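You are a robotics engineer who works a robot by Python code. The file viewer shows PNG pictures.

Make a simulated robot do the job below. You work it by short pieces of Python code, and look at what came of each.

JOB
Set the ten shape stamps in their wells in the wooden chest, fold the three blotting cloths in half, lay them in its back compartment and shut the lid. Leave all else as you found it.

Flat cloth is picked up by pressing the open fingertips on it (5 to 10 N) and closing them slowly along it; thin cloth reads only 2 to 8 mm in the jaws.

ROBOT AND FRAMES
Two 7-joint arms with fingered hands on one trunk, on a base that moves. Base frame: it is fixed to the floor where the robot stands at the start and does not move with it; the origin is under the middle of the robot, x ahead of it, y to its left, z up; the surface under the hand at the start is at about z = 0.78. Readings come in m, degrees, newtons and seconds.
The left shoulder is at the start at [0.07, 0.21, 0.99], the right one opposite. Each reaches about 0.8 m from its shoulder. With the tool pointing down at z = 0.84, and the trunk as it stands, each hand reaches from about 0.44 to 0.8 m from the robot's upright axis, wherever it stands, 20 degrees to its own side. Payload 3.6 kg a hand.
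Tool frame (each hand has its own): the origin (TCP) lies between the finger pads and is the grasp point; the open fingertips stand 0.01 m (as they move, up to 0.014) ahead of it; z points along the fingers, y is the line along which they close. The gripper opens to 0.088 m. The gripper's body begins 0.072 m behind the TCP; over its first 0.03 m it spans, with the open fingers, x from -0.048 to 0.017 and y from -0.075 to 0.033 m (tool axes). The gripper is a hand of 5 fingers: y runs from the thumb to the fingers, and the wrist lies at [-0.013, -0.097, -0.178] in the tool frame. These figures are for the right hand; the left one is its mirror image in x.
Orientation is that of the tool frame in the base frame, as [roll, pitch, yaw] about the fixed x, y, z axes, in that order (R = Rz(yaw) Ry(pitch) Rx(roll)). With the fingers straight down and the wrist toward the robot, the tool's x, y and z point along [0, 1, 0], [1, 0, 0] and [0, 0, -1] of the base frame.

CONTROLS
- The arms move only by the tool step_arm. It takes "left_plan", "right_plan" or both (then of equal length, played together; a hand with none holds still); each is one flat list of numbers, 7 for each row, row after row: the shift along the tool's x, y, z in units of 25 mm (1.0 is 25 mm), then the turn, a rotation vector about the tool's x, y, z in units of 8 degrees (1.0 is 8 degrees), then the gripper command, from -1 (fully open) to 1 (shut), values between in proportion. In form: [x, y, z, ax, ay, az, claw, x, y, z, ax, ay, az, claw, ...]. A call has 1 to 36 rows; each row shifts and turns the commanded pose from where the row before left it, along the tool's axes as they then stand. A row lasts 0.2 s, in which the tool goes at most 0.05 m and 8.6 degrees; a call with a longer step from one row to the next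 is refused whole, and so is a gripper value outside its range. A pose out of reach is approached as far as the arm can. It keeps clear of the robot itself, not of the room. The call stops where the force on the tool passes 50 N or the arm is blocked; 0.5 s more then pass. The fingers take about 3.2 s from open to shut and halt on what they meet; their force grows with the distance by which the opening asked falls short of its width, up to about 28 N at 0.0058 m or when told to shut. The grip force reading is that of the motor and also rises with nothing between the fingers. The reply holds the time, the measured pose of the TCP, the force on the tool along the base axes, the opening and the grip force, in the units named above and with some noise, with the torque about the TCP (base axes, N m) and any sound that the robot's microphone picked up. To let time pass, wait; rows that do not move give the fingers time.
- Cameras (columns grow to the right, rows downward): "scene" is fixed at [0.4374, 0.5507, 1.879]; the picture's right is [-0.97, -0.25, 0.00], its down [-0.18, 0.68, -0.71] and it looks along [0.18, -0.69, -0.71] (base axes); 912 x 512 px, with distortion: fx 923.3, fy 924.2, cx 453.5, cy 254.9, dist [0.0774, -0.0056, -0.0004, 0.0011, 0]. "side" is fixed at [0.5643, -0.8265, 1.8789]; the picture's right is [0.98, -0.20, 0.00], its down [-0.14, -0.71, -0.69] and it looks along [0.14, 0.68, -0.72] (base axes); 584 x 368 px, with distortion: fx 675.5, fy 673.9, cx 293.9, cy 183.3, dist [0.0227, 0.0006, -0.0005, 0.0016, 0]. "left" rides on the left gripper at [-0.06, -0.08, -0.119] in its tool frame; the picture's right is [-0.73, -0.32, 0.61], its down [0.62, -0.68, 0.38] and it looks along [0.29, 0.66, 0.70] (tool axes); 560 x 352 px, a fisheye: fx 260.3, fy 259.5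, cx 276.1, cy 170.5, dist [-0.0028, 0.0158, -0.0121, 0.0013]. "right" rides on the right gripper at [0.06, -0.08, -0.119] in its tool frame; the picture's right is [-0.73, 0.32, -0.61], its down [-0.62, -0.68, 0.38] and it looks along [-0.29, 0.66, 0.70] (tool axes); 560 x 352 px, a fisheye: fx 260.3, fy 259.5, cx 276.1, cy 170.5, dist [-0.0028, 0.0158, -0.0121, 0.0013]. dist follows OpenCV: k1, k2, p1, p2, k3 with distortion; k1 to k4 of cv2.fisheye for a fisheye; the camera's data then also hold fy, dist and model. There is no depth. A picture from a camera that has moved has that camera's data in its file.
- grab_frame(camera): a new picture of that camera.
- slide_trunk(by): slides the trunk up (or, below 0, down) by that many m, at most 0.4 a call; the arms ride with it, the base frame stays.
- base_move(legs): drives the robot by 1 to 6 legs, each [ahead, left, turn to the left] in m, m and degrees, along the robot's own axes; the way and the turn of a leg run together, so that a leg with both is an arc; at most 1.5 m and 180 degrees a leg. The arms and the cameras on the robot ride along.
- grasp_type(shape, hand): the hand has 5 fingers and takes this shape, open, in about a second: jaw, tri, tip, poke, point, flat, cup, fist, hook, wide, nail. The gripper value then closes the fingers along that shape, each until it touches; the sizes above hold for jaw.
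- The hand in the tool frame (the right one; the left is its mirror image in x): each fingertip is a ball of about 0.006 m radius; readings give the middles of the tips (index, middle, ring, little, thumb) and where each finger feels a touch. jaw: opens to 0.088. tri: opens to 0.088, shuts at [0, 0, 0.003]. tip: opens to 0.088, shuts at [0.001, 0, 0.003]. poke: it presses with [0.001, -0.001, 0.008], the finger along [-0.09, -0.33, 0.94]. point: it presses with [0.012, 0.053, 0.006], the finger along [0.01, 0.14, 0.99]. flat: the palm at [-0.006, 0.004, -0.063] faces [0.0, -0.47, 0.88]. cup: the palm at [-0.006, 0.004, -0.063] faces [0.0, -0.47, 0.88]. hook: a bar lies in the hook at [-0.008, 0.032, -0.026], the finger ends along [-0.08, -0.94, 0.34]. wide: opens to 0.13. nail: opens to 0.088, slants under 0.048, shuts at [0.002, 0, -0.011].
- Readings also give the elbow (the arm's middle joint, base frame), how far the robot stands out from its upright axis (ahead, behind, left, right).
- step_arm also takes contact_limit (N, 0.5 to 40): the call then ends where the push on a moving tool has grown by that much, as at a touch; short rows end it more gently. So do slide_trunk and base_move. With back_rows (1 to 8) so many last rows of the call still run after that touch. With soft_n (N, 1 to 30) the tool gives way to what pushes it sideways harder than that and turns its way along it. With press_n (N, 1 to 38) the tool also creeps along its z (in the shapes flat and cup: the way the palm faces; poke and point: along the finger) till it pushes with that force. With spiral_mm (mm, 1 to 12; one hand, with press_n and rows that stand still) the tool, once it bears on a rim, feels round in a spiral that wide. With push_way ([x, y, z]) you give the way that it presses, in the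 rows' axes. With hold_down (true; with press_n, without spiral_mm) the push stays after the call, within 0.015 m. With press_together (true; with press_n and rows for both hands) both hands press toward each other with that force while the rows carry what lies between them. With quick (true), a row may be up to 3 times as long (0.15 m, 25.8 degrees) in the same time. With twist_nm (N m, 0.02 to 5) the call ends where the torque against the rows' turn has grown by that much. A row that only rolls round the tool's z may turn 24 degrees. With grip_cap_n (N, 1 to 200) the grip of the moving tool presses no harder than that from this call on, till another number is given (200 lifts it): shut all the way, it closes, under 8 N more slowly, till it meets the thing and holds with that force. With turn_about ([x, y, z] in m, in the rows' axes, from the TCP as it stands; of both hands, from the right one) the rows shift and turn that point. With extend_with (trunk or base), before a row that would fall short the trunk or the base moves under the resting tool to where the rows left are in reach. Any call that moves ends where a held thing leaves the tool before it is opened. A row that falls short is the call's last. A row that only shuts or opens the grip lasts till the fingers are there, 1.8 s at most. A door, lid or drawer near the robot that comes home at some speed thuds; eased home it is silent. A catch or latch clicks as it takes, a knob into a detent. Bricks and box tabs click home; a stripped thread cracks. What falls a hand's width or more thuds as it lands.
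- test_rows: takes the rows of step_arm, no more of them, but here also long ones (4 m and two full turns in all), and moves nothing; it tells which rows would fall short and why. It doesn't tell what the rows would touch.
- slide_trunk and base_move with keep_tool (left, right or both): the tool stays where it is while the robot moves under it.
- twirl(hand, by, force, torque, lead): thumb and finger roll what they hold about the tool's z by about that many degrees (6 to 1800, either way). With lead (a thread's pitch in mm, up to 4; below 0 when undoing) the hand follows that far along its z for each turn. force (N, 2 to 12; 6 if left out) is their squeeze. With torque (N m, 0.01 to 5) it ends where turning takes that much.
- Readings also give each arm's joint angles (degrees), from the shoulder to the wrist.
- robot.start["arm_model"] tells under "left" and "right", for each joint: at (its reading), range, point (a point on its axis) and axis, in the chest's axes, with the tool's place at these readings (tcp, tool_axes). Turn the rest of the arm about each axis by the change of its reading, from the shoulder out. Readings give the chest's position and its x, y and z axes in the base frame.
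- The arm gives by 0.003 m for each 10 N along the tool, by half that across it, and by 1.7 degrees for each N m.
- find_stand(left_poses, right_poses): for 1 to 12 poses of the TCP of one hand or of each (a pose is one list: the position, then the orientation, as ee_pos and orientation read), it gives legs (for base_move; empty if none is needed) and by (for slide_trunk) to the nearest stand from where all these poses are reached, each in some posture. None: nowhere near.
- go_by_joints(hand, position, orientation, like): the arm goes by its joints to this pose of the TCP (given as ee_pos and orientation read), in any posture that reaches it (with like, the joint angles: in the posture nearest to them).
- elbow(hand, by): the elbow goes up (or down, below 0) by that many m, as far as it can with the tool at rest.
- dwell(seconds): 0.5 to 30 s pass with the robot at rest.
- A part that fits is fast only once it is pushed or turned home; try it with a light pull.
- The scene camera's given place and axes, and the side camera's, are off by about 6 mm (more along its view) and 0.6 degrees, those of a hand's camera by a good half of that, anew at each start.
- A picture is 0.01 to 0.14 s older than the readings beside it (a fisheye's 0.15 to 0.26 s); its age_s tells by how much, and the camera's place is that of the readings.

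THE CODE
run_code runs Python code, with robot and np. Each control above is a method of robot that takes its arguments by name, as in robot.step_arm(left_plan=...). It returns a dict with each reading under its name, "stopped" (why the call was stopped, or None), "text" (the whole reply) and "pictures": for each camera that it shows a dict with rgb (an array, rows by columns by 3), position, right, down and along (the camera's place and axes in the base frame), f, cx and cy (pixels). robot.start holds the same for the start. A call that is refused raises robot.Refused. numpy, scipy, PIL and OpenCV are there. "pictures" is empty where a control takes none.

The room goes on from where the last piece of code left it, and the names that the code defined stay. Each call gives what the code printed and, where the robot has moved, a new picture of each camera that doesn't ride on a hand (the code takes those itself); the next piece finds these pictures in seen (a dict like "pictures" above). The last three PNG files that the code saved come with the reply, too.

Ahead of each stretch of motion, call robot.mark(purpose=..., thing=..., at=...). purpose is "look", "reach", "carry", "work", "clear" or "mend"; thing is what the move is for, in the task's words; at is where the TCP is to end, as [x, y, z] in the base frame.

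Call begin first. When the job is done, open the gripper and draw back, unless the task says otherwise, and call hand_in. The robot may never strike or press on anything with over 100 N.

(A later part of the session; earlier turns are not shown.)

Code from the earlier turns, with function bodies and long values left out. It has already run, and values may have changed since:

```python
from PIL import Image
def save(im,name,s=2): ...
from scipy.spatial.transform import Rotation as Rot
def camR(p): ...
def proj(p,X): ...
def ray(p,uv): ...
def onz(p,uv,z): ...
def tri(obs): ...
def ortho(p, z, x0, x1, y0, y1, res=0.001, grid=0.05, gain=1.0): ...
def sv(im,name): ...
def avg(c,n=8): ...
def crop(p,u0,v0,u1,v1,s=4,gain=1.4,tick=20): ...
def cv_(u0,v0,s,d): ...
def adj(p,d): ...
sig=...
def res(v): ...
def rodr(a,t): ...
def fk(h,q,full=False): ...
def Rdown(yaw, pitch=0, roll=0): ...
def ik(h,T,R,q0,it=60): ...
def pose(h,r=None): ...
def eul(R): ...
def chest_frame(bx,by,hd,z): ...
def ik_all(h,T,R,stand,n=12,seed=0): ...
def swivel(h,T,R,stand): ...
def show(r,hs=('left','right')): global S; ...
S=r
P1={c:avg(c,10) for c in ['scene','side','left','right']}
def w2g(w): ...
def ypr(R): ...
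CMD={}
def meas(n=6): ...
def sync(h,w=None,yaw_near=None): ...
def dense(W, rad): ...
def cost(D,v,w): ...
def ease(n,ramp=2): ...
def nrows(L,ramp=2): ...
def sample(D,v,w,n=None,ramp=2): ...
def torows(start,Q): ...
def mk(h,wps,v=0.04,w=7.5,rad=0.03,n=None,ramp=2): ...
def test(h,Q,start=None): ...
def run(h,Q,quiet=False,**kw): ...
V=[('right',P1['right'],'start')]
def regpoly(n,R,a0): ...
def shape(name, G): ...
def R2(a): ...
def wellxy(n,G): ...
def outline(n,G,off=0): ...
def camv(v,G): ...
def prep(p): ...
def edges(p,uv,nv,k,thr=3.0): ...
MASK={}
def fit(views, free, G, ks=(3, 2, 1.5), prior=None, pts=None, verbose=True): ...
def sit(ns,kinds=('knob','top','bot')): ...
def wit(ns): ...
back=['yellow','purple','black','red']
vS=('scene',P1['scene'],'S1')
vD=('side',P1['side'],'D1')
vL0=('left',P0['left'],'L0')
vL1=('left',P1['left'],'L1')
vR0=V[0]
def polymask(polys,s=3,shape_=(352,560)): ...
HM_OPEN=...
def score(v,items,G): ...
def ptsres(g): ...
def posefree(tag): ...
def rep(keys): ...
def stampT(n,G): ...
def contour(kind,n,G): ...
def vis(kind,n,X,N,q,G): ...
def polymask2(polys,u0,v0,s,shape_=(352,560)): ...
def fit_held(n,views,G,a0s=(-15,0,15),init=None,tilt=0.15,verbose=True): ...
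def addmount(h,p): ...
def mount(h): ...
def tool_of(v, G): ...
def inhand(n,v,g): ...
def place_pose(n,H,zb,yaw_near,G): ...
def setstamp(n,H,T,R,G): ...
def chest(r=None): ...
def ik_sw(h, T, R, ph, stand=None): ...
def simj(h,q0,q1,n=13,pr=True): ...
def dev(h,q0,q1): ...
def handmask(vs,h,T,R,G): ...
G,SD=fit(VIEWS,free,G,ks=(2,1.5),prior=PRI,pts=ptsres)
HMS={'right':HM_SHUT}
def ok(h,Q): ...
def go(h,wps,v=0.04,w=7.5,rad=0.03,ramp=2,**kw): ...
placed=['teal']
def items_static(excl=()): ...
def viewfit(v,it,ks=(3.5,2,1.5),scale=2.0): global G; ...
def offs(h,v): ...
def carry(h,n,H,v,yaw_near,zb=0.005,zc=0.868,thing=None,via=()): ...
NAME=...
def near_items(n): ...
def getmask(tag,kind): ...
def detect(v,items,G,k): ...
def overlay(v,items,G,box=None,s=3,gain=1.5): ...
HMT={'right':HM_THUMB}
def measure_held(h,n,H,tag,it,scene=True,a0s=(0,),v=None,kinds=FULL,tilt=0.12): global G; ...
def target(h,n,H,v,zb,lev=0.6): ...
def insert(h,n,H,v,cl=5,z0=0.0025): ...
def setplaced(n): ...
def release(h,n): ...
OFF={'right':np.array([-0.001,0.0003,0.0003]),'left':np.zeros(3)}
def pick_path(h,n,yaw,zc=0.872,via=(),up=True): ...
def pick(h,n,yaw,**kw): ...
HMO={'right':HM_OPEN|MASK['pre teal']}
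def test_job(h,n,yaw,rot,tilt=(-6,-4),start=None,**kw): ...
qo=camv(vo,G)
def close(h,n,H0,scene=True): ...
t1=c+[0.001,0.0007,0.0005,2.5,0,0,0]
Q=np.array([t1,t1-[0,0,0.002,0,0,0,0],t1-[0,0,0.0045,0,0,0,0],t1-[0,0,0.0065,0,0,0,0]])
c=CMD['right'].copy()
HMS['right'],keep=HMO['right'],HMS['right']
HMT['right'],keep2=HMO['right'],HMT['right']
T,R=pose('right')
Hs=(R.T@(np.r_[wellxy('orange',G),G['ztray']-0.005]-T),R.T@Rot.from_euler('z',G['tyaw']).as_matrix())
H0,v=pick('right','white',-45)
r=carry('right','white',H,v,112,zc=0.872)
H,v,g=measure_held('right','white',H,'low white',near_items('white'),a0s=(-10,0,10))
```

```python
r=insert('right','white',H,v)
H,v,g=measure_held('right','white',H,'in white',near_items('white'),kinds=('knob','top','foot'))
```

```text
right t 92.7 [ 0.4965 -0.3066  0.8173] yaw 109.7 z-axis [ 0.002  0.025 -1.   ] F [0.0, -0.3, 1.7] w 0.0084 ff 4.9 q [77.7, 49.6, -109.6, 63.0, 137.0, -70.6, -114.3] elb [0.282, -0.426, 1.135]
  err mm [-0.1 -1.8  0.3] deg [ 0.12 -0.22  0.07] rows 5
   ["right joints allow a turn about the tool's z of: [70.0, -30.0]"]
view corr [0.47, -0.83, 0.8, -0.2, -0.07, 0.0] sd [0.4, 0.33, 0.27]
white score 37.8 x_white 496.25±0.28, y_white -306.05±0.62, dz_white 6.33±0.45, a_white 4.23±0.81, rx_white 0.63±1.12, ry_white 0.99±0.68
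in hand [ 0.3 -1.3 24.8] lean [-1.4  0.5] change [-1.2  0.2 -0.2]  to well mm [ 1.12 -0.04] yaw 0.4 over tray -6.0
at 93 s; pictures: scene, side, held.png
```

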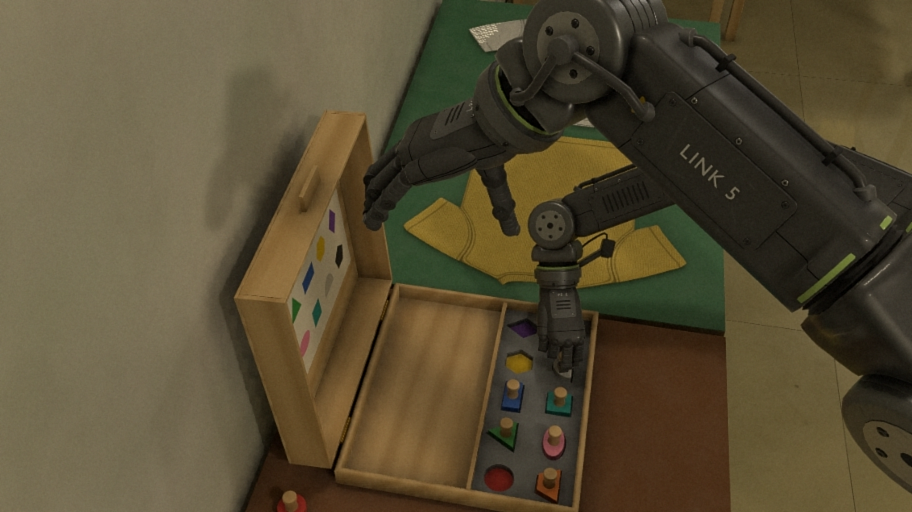

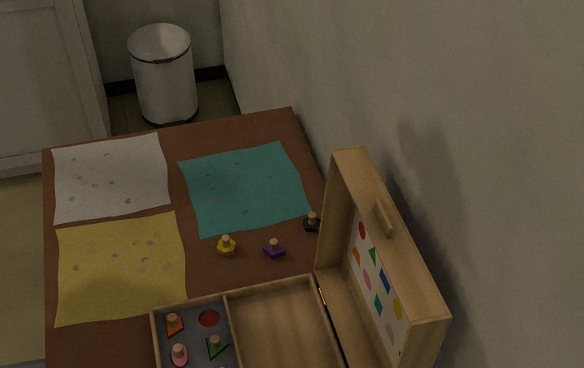

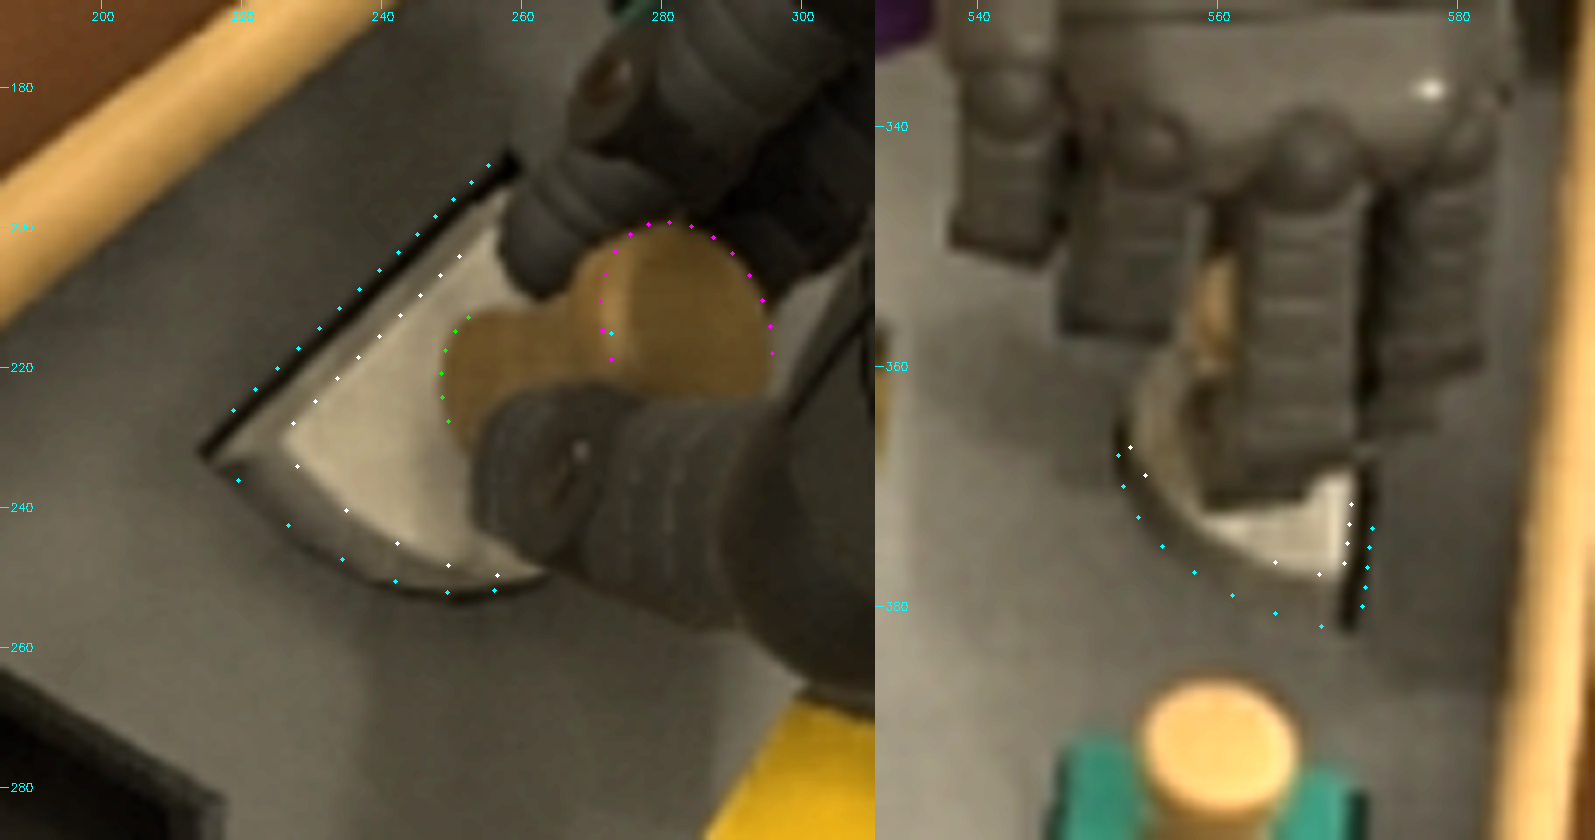

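```python
setplaced('white')
for uv in [(219,151),(235,156),(272,160),(218,128)]: print('column foot',onz(qo,uv,0.24))
# torso underside corners, assuming y=-0.1..-0.15
for uv in [(505,76),(540,76),(470,40)]:
    d=ray(qo,uv)[0]
    for yy in(-0.15,-0.1): print('torso',uv,qo['position']+d*(yy-qo['position'][1])/d[1])
qS=camv(vS,G); qD=camv(vD,G); qL=camv(vL0,G); qR=camv(vR0,G)
h=lambda x,y,s,u0=0,v0=0:(u0+x/s-.5,v0+y/s-.5)
LID={}
LID['top_left_rim']=tri([(qS,h(571,601,2)),(qD,h(995,451,3))])
LID['top_left_back']=tri([(qS,h(471,596,2)),(qD,h(1090,436,3)),(qL,h(42,189,4,280))])
LID['top_right_rim']=tri([(qS,h(731,229,2)),(qD,h(1228,967,3)),(qR,h(748,159,2))])
LID['top_right_back']=tri([(qS,h(654,221,2)),(qD,h(1357,953,3))])
LID['hinge_left_rim']=tri([(qS,h(333,625,3,220,260)),(qD,h(945,808,3)),(qL,h(447,673,4,280)),(qR,h(576,297,4))])
LID['hinge_right_rim']=tri([(qS,h(515,62,3,220,260)),(qL,h(833,270,4,280)),(qR,h(1049,657,4))])
LID['tab_left_top']=tri([(qS,h(604,393,2)),(qD,h(1131,598,3))])
LID['tab_right_top']=tri([(qS,h(633,334,2)),(qD,h(1175,685,3))])
LID['tab_left_base']=tri([(qS,h(607,420,2)),(qD,h(1125,625,3))])
for k,x in LID.items(): print(k,x)
print('lid back bottom left',onz(qS,h(208,610,3,220,260),0.805))
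for uv in [h(876,320,3),h(127,447,3),h(135,1078,3),h(965,530,3)]: print('table edge',onz(qD,uv,G['ztab']))
print('wall/floor',onz(qD,h(722,342,3),0),onz(qD,h(700,280,3),0))
for uv in [h(360,597,4,280),h(200,722,4,280),h(0,905,4,280)]: print('table back',onz(qL,uv,G['ztab']))
sv(crop(P1['scene'],225,100,400,320,5,gain=1.6,tick=10),'a.png')
sv(crop(P1['side'],310,135,470,368,5,gain=1.8,tick=10),'b.png')
```

```text
column foot [-0.0641 -0.1087  0.24  ]
column foot [-0.0555 -0.0466  0.24  ]
column foot [-0.0665  0.1191  0.24  ]
column foot [-0.1576 -0.1072  0.24  ]
torso (505, 76) [ 0.2097 -0.15    0.9944]
torso (505, 76) [ 0.1882 -0.1     1.0039]
torso (540, 76) [ 0.2327 -0.15    1.037 ]
torso (540, 76) [ 0.2147 -0.1     1.053 ]
torso (470, 40) [ 0.1396 -0.15    0.9826]
torso (470, 40) [ 0.1076 -0.1     0.9903]
top_left_rim (array([ 0.7821, -0.0512,  1.1365]), [0.0001, 0.0001])
top_left_back (array([ 0.8372, -0.0447,  1.1322]), [0.0002, 0.0003, 0.0004])
top_right_rim (array([ 0.8035, -0.3869,  1.1374]), [0.0008, 0.0009, 0.0011])
top_right_back (array([ 0.86  , -0.3879,  1.1331]), [0.0012, 0.0012])
hinge_left_rim (array([ 0.7605, -0.0505,  0.8202]), [0.0005, 0.0025, 0.0018, 0.0006])
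hinge_right_rim (array([ 0.784 , -0.3916,  0.8209]), [0.0009, 0.002, 0.0012])
tab_left_top (array([ 0.8151, -0.1898,  1.159 ]), [0.0006, 0.0006])
tab_right_top (array([ 0.8194, -0.2464,  1.1575]), [0.0013, 0.0013])
tab_left_base (array([ 0.8147, -0.1888,  1.1387]), [0.0001, 0.0001])
lid back bottom left [ 0.8205 -0.0522  0.805 ]
table edge [0.824  0.4898 0.7866]
table edge [0.2117 0.4498 0.7866]
table edge [ 0.2486 -0.1251  0.7866]
table edge [0.8415 0.23   0.7866]
wall/floor [0.7837 1.4275 0.    ] [0.7721 1.5759 0.    ]
table back [ 0.8538 -0.043   0.7866]
table back [0.856  0.0814 0.7866]
table back [0.8374 0.2568 0.7866]
at 93 s; pictures: a.png, b.png
```

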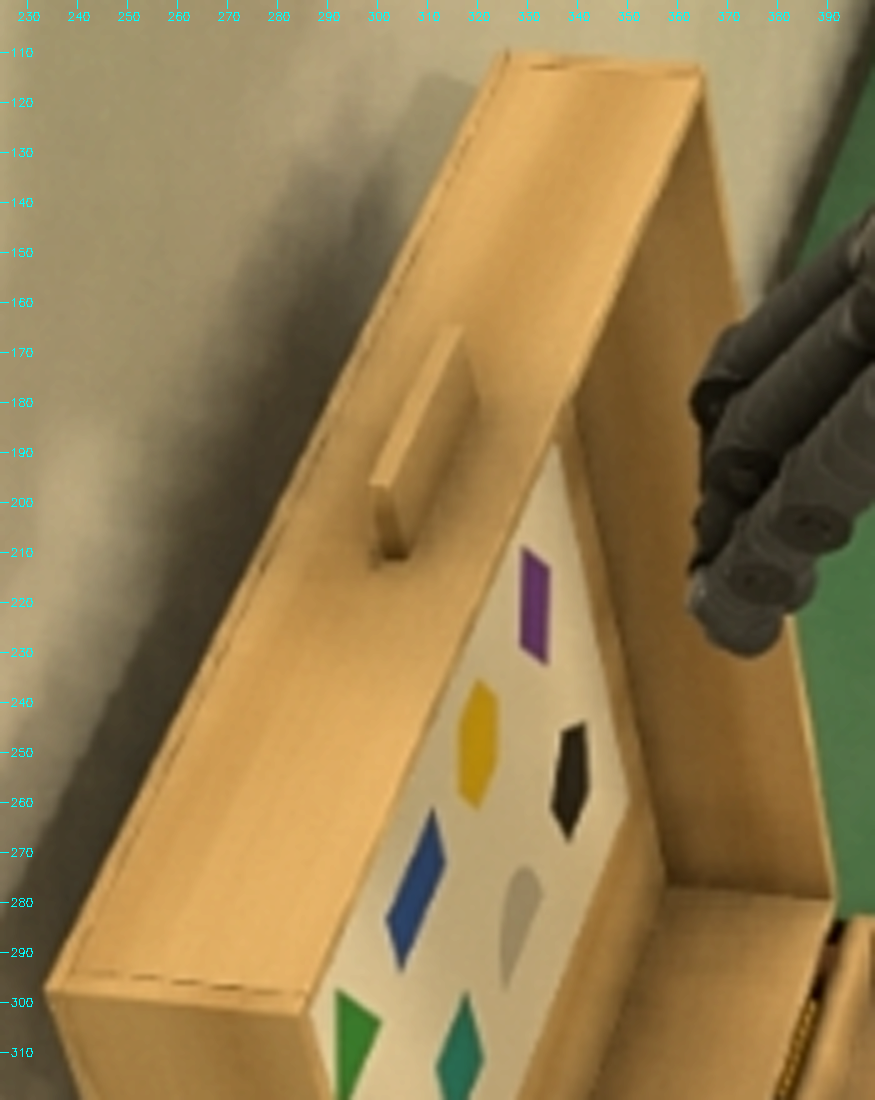

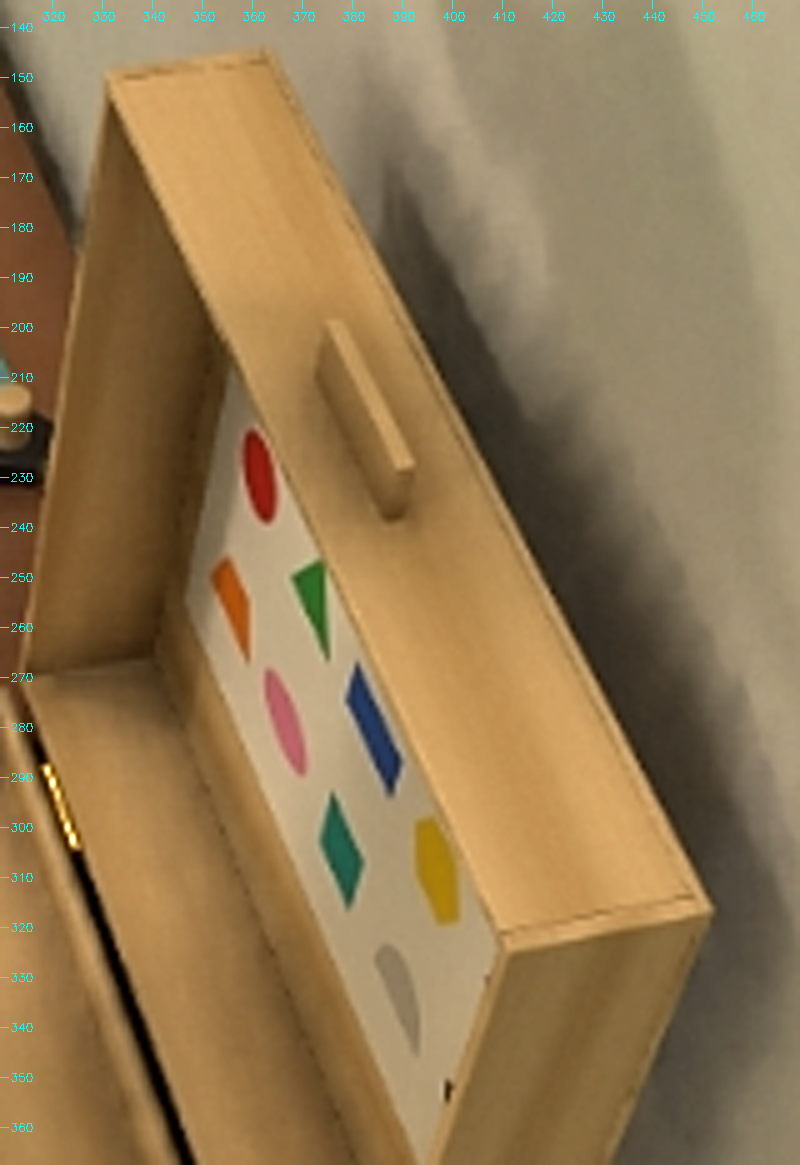

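```python
def fakecam(h,T,R):
    m,MR=mount(h); q=dict(P1[h]); q['position']=np.array(T)+R@m; q['right'],q['down'],q['along']=MR@R.T; return q
for pos,yaw in [((0.44,-0.52,0.95),10),((0.44,-0.52,0.95),25),((0.47,-0.54,0.92),20),((0.50,-0.55,0.92),30)]:
    q=fakecam('right',pos,Rdown(yaw)); out=[]
    for n in back:
        u=proj(q,np.r_[wellxy(n,G),0.805]); out.append((n,u.round().astype(int).tolist(),bool(HM_OPEN[int(np.clip(u[1],0,351)),int(np.clip(u[0],0,559))])))
    print(pos,yaw,out)
def mk2(WL,WR,v=0.04,w=7.5,rad=0.03,ramp=2):
    DL=dense([CMD['left']]+list(WL),rad); DR=dense([CMD['right']]+list(WR),rad)
    n=max(nrows(cost(DL,v,w)[-1],ramp),nrows(cost(DR,v,w)[-1],ramp))
    return sample(DL,v,w,n,ramp),sample(DR,v,w,n,ramp)
def test2(QL,QR):
    if len(QL)>36: i=np.linspace(0,len(QL)-1,36).round().astype(int); QL=QL[i]; QR=QR[i]
    return robot.test_rows(left_plan=torows(CMD['left'],QL),right_plan=torows(CMD['right'],QR))['text']
def run2(QL,QR,**kw):
    for i in range(0,len(QL),36):
        a,b=QL[i:i+36],QR[i:i+36]
        r=robot.step_arm(left_plan=torows(CMD['left'],a),right_plan=torows(CMD['right'],b),**kw); CMD['left']=a[-1].copy(); CMD['right']=b[-1].copy()
        if r['stopped']: break
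    show(r)
    for h in('left','right'):
        T,R=pose(h,r); print('  err',h,((T-CMD[h][:3])*1000).round(1),np.degrees(Rot.from_matrix(R@Rdown(*CMD[h][3:6]).T).as_rotvec()).round(1))
    print('  rows',len(QL),[l for l in r['text'].split('\n') if not any(l.startswith(k) for k in ['t:','left_','right_','trunk travel','robot x','stands out','chest '])])
    return r
def go2(WL,WR,v=0.04,w=7.5,rad=0.03,ramp=2,**kw):
    QL,QR=mk2(WL,WR,v,w,rad,ramp); t=test2(QL,QR)
    if 'every row is in reach' not in t: print(t); raise RuntimeError('not in reach')
    return run2(QL,QR,**kw)
sync('left',0.088); c=CMD['right']
WL=[[0.43,0.17,0.95,-20,0,0,0.04]]; WR=[np.r_[c[:2],0.88,c[3]-5,0,0,0.03],[0.35,-0.46,0.93,25,0,0,0.04]]
QL,QR=mk2(WL,WR); print(len(QL),test2(QL,QR))
```

```text
(0.44, -0.52, 0.95) 10 [('yellow', [142, 65], False), ('purple', [172, 96], False), ('black', [136, 121], False), ('red', [76, -6], False)]
(0.44, -0.52, 0.95) 25 [('yellow', [184, 71], False), ('purple', [207, 106], False), ('black', [168, 119], False), ('red', [136, -5], False)]
(0.47, -0.54, 0.92) 20 [('yellow', [153, 47], False), ('purple', [179, 82], False), ('black', [134, 99], False), ('red', [102, -25], False)]
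(0.5, -0.55, 0.92) 30 [('yellow', [162, 48], False), ('purple', [181, 84], False), ('black', [132, 94], False), ('red', [127, -25], False)]
16 every row is in reach
left fingertips at the last pose, as now bent (base frame): [[0.473, 0.15, 0.948], [0.479, 0.162, 0.947], [0.484, 0.176, 0.95], [0.486, 0.188, 0.966], [0.382, 0.188, 0.949]]
right fingertips at the last pose, as now bent (base frame): [[0.352, -0.451, 0.925], [0.36, -0.465, 0.925], [0.354, -0.482, 0.982], [0.357, -0.491, 0.986], [0.338, -0.466, 0.926]]
at 93 s; pictures: scene, side
```

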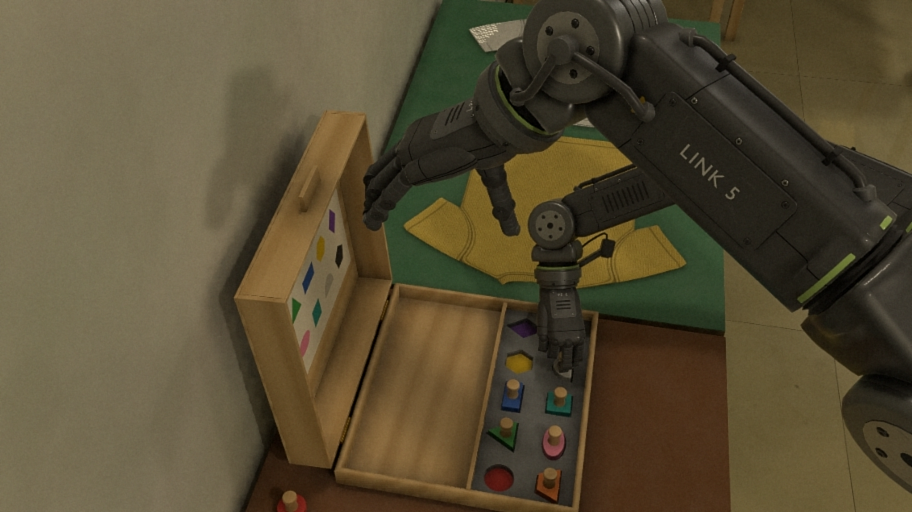

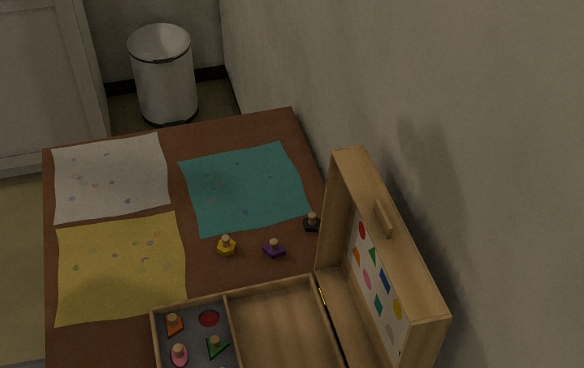

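```python
release('right','white')
robot.mark(purpose='reach',thing=NAME['yellow'],at=[0.602,0.064,0.813])
r=robot.grasp_type(shape='tri',hand='left'); S=r
r=go2(WL,WR)
pl=avg('left',6); addmount('left',pl); vL2=('left',pl,'L2')
r=robot.base_move(legs=[[0.13,-0.08,0]]); show(r); print(r['robot x, y, heading'],r['stands out'],r['chest position'])
sync('left'); sync('right')
pl=avg('left',6); addmount('left',pl); vL3=('left',pl,'L3')
pr=avg('right',6); addmount('right',pr); vR3=('right',pr,'R3')
sv(overlay(vL2,near_items('x'),G,None,2,2),'a.png'); sv(overlay(vL3,near_items('x'),G,None,3,2),'b.png'); sv(overlay(vR3,near_items('x'),G,None,3,2),'c.png')
```

```text
right t 95.2 [ 0.4961 -0.3055  0.8164] yaw 109.7 z-axis [ 0.003  0.023 -1.   ] F [0.1, 0.2, -0.2] w 0.0273 ff 0.2 q [77.7, 49.7, -109.6, 63.3, 136.9, -70.3, -114.1] elb [0.282, -0.426, 1.135]
  err mm [-0.5 -0.7 -0.6] deg [ 0.02 -0.25  0.07] rows 1
   ["right joints allow a turn about the tool's z of: [70.0, -30.0]"]
left t 100.4 [0.4291 0.1707 0.95  ] yaw -19.8 z-axis [-0.001 -0.002 -1.   ] F [0.2, 0.0, 0.3] w 0.0394 ff 0.0 q [107.6, 62.1, -124.3, 136.1, 45.1, -53.0, 71.0] elb [0.232, 0.47, 1.226]
right t 100.4 [ 0.3483 -0.4608  0.9287] yaw 24.8 z-axis [ 0.     0.004 -1.   ] F [0.3, 0.3, -0.4] w 0.0402 ff 0.1 q [92.2, 112.1, -107.5, 115.4, 100.8, -42.6, -30.3] elb [-0.019, -0.505, 1.179]
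  err left [-0.9  0.7  0. ] [-0.1  0.   0.2]
  err right [-1.7 -0.8 -1.3] [ 0.2 -0.  -0.2]
  rows 15 ["left joints allow a turn about the tool's z of: [30.0, -120.0]", "right joints allow a turn about the tool's z of: [80.0, -60.0]"]
left t 102.7 [0.5617 0.0914 0.9499] yaw -19.8 z-axis [-0.001 -0.002 -1.   ] F [0.3, -0.1, 0.2] w 0.0394 ff 0.1 q [107.6, 62.2, -124.3, 136.0, 45.2, -53.0, 70.9] elb [0.364, 0.391, 1.226]
right t 102.7 [ 0.4809 -0.5403  0.9286] yaw 24.8 z-axis [-0.001  0.003 -1.   ] F [0.1, 0.3, 0.0] w 0.0402 ff 0.0 q [92.2, 112.1, -107.5, 115.4, 100.8, -42.6, -30.3] elb [0.113, -0.584, 1.179]
[0.1318, -0.0795, 0.0] [0.49, 0.27, 0.54, 0.58] [0.1342, -0.0803, 1.1914]
at 103 s; pictures: scene, side, a.png, b.png, c.png
```

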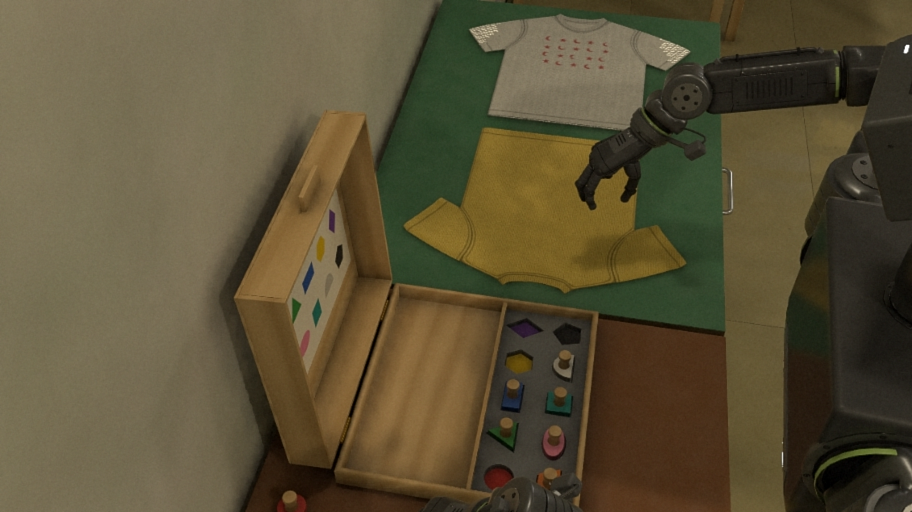

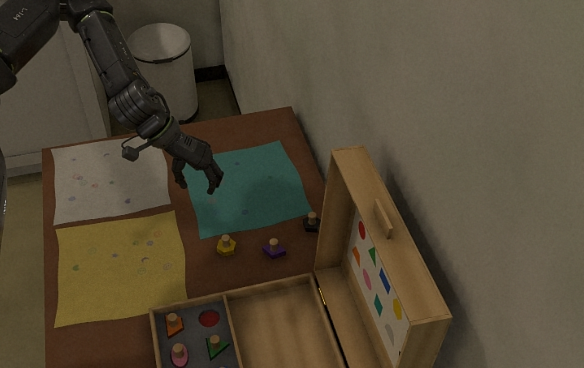

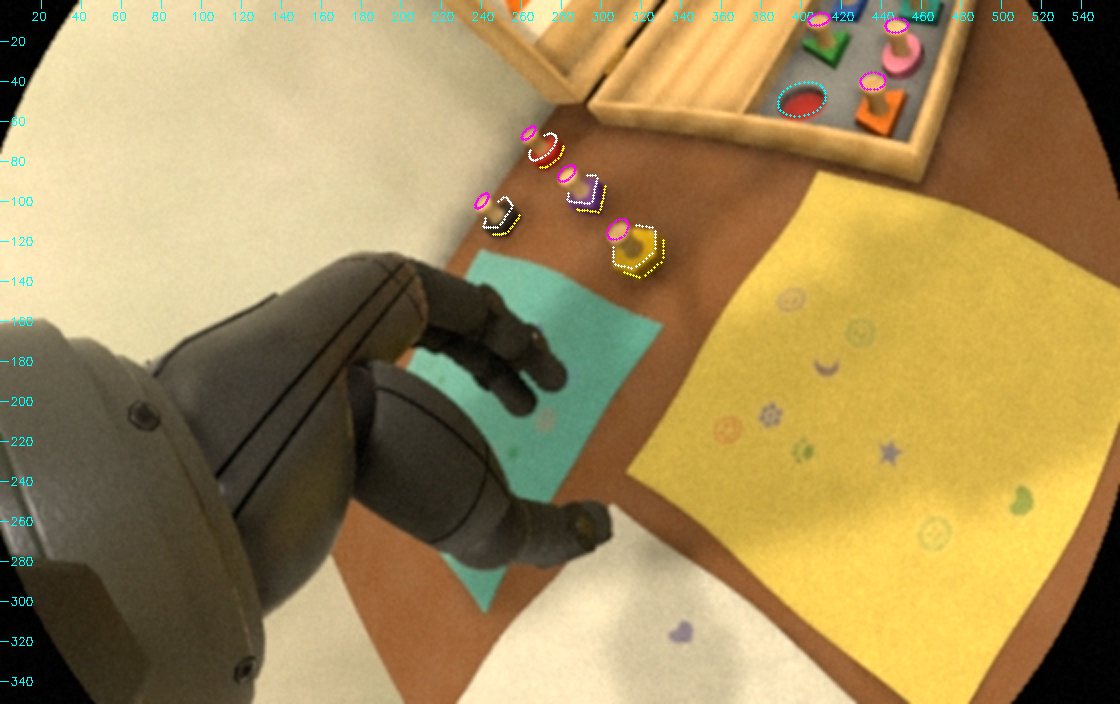

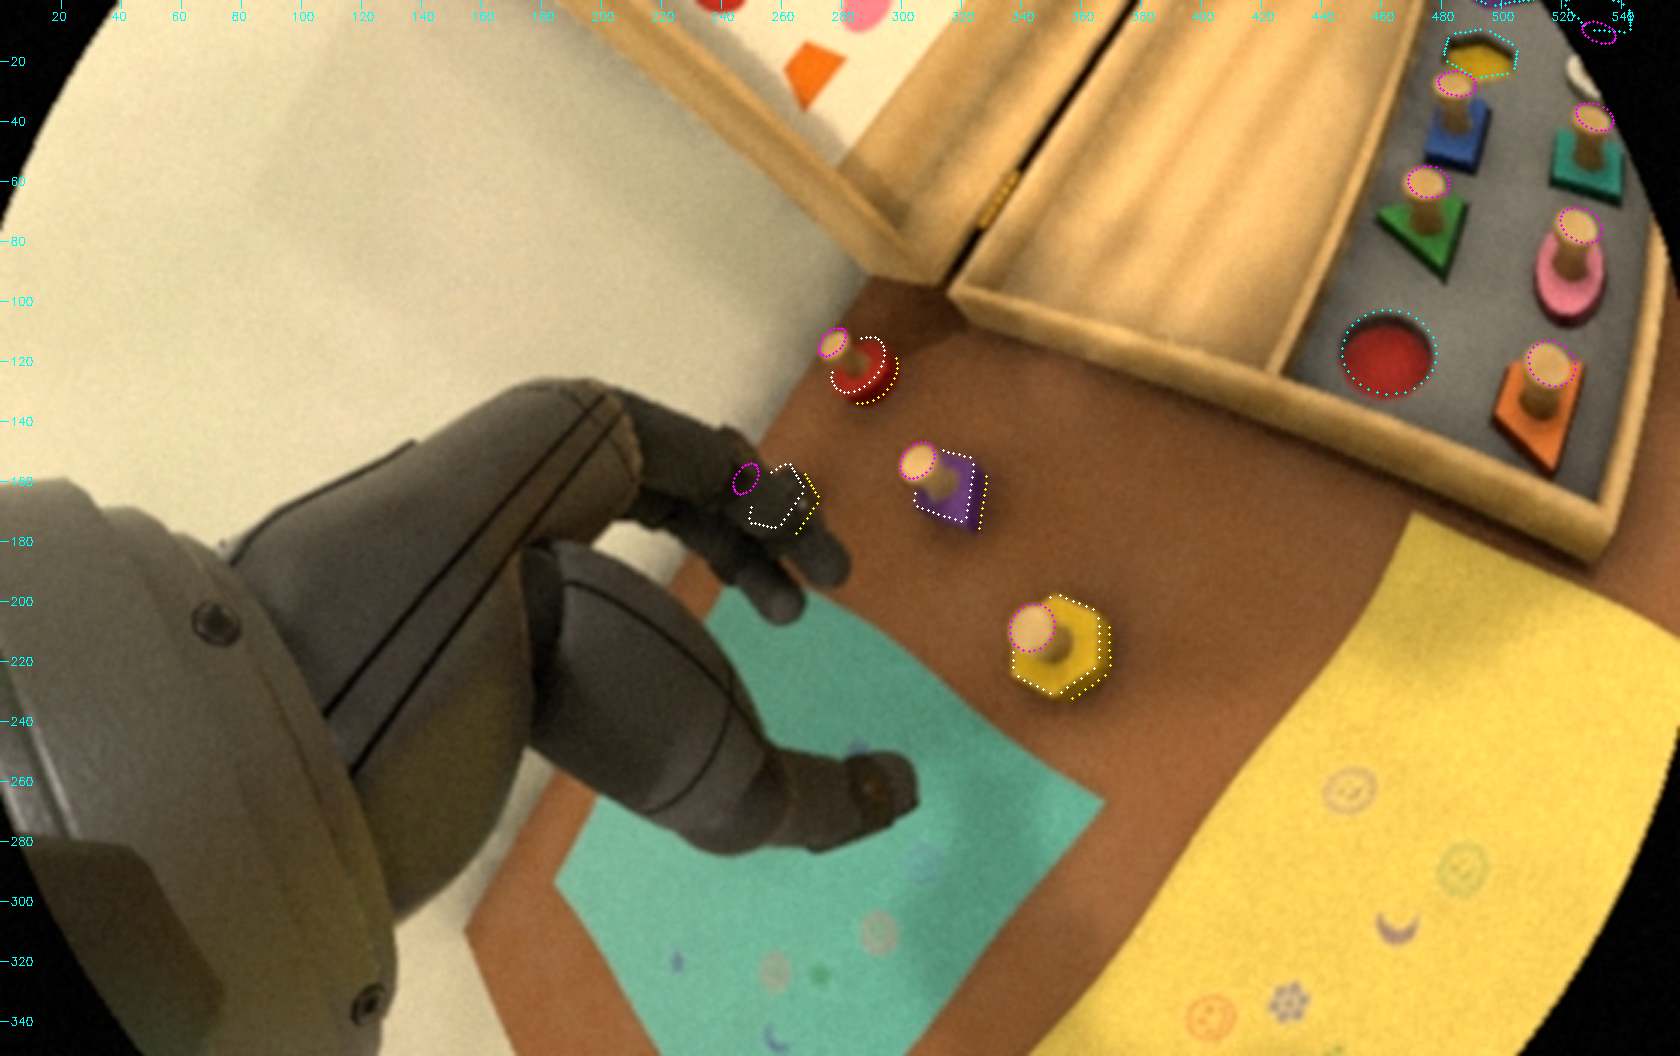

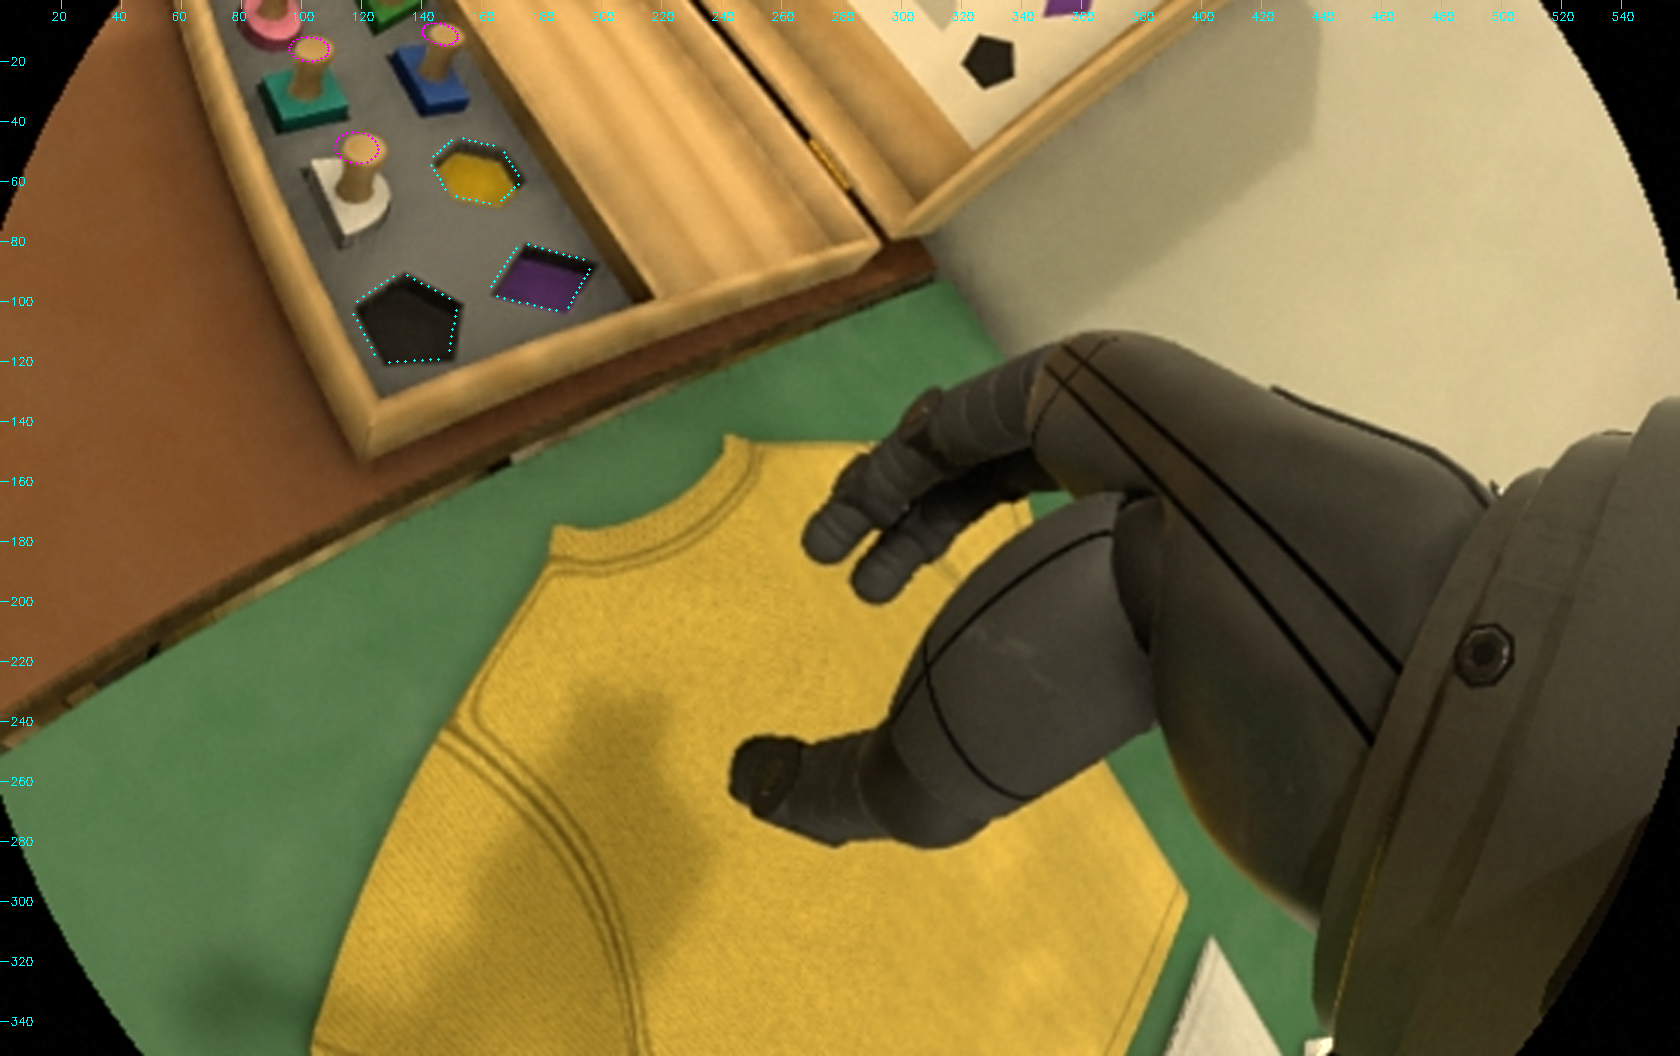

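```python
HL_BODY=polymask([[(0,470),(220,520),(420,420),(560,365),(640,385),(740,420),(740,520),(700,560),(720,660),(790,740),(790,860),(700,870),(530,770),(410,930),(410,1056),(0,1056)]])
HL_OPEN=HL_BODY|polymask([[(700,410),(770,440),(865,550),(850,610),(800,640),(740,630),(690,560)],[(740,720),(900,735),(935,790),(910,840),(800,870),(720,870)]])
HMO['left']=HL_OPEN
for t in('L2','L3'): MASK[t]=HL_OPEN
MASK['R3']=HM_OPEN
psn=avg('scene',8); vS2=('scene',psn,'S2'); pdn=avg('side',8); vD2=('side',pdn,'D2')
fr={'left%d'%i:sig['left'][i] for i in range(6)}
for t in('L2','L3','R3','L0','L1'): fr.update({k:s*1.5 for k,s in posefree(t).items()})
pri={}
for n in placed:
    for k,s_ in(('x_',.001),('y_',.001),('a_',.04)): fr[k+n]=s_; pri[k+n]=G[k+n]
    fr['dz_'+n]=.002; pri['dz_'+n]=G['dz_'+n]
for n in back:
    for k,s_ in(('x_',.0015),('y_',.0015),('a_',.05)): fr[k+n]=s_; pri[k+n]=G[k+n]
tipsL=np.array(S['left_fingertips'])[[0,1,4]]; tipuv=np.array([(824,563),(779,598),(888,783)])/3-.5
def tipres(g):
    T,R=tool_of(vL3,g); return ((proj(camv(vL3,g),T+tipsL@R.T)-tipuv)/2.0).ravel()
KT=('knob','top')
G,SD=fit([(vL0,sit(back)+wit(['red','green','blue','yellow','orange','pink','teal'])),(vL1,sit(back)+wit(['red','green','blue','yellow','orange','pink','teal'])),
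 (vL2,sit(back)+wit(['red'])+sit(['green','pink','orange'],KT)),(vL3,sit(['yellow','purple','red'])+wit(['red','yellow'])+sit(['green','pink','orange','blue','teal'],KT)),
 (vR3,wit(['yellow','purple','black'])+sit(['white','teal','blue'],KT)),(vS2,sit(['white','teal','blue','green','pink'],KT)),(vD2,sit(['yellow','purple'])+sit(['green','pink','orange'],KT)),
 (V[4],sit(['yellow','purple','red'])),(V[6+0],sit(['purple','red']))],fr,G,ks=(2.5,1.5,1.5),prior=pri,pts=tipres)
rep(list(fr)); print(tipres(G)*2)
for n in placed: print(n,((stampT(n,G)[0][:2]-wellxy(n,G))*1000).round(1),'depth %.1f'%((G['ztray']-stampT(n,G)[0][2])*1000))
for yaw,rot in [(-20,-36),(-30,-36),(-55,24),(-45,24)]: print('yellow',yaw,rot,test_job('left','yellow',yaw,rot,tilt=(-4,3),up=False))
```

```text
n 3135 rms 0.404
left0 1.47±0.48, left1 -2.73±0.54, left2 -4.66±0.52, left3 -0.15±0.08, left4 0.11±0.08, left5 0.48±0.07, L2|0 -0.14±0.47, L2|1 -0.94±0.47, L2|2 -0.06±0.44, L2|3 -0.13±0.08, L2|4 0.03±0.07, L2|5 0.09±0.07, L3|0 -0.39±0.42, L3|1 -0.06±0.45, L3|2 -1.58±0.41, L3|3 -0.10±0.08, L3|4 0.00±0.07, L3|5 0.10±0.07, R3|0 -0.62±0.47, R3|1 -0.17±0.43, R3|2 -0.74±0.48, R3|3 -0.07±0.08, R3|4 0.19±0.08, R3|5 -0.02±0.08, L0|0 0.06±0.48, L0|1 0.12±0.54, L0|2 0.48±0.46, L0|3 0.09±0.07, L0|4 -0.01±0.07, L0|5 0.04±0.07, L1|0 0.42±0.53, L1|1 0.35±0.56, L1|2 0.75±0.52, L1|3 0.06±0.07, L1|4 0.03±0.07, L1|5 -0.09±0.07, x_teal 491.35±0.14, y_teal -240.03±0.22, a_teal 6.09±0.79, dz_teal 6.05±0.24, x_green 552.94±0.12, y_green -170.73±0.17, a_green 3.58±0.51, dz_green 6.29±0.22, x_blue 557.59±0.14, y_blue -236.25±0.23, a_blue 3.57±0.65, dz_blue 6.15±0.24, x_pink 487.44±0.13, y_pink -174.95±0.21, a_pink 4.02±0.97, dz_pink 6.30±0.27, x_orange 482.24±0.14, y_orange -109.38±0.20, a_orange 3.52±0.58, dz_orange 5.90±0.25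, x_white 496.16±0.15, y_white -306.66±0.23, a_white 3.04±0.78, dz_white 6.20±0.25, x_yellow 602.10±0.17, y_yellow 62.89±0.16, a_yellow -20.91±1.08, x_purple 696.12±0.19, y_purple 33.78±0.16, a_purple -23.52±0.70, x_black 787.41±0.39, y_black 89.15±0.33, a_black 3.45±1.71, x_red 795.76±0.30, y_red 3.10±0.23, a_red -1.92±2.86
[ 0.278   0.833   1.0931  1.617  -0.0456 -0.2119]
teal [0.5 0.4] depth 6.3
green [ 0.9 -0.3] depth 6.1
blue [ 1.2 -0.3] depth 6.2
pink [ 0.9 -0.1] depth 6.0
orange [ 0.1 -0. ] depth 6.5
white [ 1.  -0.6] depth 6.2
yellow -20 -36 3+11 every row is in reach
yellow -30 -36 3+11 every row is in reach
yellow -55 24 4+11 every row is in reach
yellow -45 24 3+11 every row is in reach
at 103 s; pictures: scene, side
```

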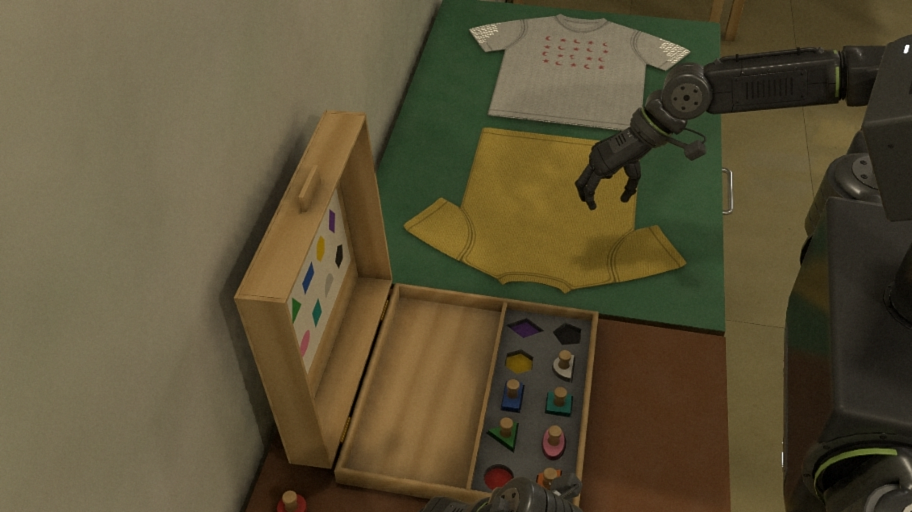

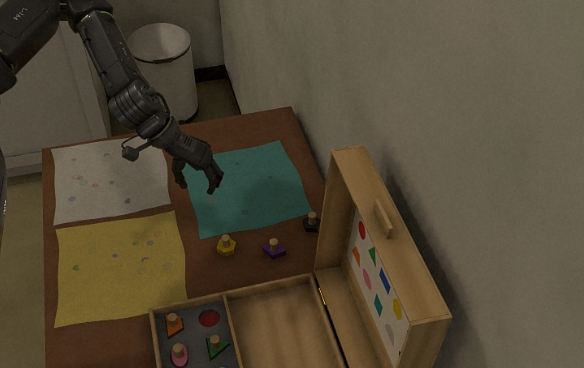

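```python
def pick_path(h,n,yaw,zc=0.872,via=(),up=True):
    c=CMD[h]; e=np.array([G['x_'+n],G['y_'+n],G['ztab']+0.026])+OFF[h]; a=np.array([yaw,0,0.])
    W=([np.r_[c[:2],zc,c[3:6]*0.92+a*0.08,0.030]] if up else [])+list(via)+[np.r_[e[:2],zc,a*0.97+c[3:6]*0.03,0.036],np.r_[e,a,0.032]]
    return W,e
OFF['left']=offs('left',vL3); print(OFF['left']*1000)
H0,v=pick('left','yellow',-20,up=False)
assert np.hypot(*H0[0][:2])<0.004
c=CMD['left'].copy(); d=Rdown(*c[3:6])@np.r_[H0[0][:2],0]; Q=[]
if np.linalg.norm(d)>0.0015: c[:3]+=d; Q.append(np.r_[c[:6],0.026])
Q.append(np.r_[c[:6],0.0])
r=run('left',np.array(Q),grip_cap_n=5); print(r['left_fingertips'],r.get('left_touch'))
p=avg('left',10); addmount('left',p); v=('left',p,'grip yellow'); V.append(v)
sv(crop(p,210,150,350,280,9,gain=2.5,tick=10),'a.png')
```

```text
[ 0.7279  0.122  -1.449 ]
left t 104.6 [0.602  0.0626 0.8112] yaw -19.9 z-axis [-0.001 -0.002 -1.   ] F [0.0, -0.1, 0.3] w 0.0335 ff 0.0 q [83.5, 46.9, -122.5, 114.9, 23.3, -45.3, 84.1] elb [0.426, 0.338, 1.149]
  err mm [-0.8 -0.4  0.1] deg [-0.09  0.03  0.1 ] rows 7
   ["left joints allow a turn about the tool's z of: [40.0, -120.0]"]
view corr [-0.1, -0.43, -2.57, -0.24, 0.2, 0.14] sd [0.33, 0.39, 0.3]
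knob in tool [ 1.4  0.5 27.1]
left t 106.5 [0.6023 0.0626 0.8115] yaw -19.9 z-axis [-0.001 -0.002 -1.   ] F [-0.2, -0.3, 1.1] w 0.0057 ff 5.0 q [83.6, 46.9, -122.5, 114.9, 23.4, -45.3, 84.0] elb [0.426, 0.338, 1.149]
  err mm [-0.5 -0.4  0.4] deg [-0.09  0.03  0.1 ] rows 1
   ["left joints allow a turn about the tool's z of: [40.0, -120.0]"]
[[-0.0076, 0.0073, 0.0034], [0.0076, 0.0095, 0.0034], [0.0212, -0.006, -0.0494], [0.0303, -0.0066, -0.0546], [-0.0003, -0.0109, 0.0037]] [[-0.0034, 0.0046, 0.0027], [0.0051, 0.0059, 0.0032], None, None, [0.0, -0.0071, 0.0013]]
at 106 s; pictures: scene, side, pre.png, a.png
```

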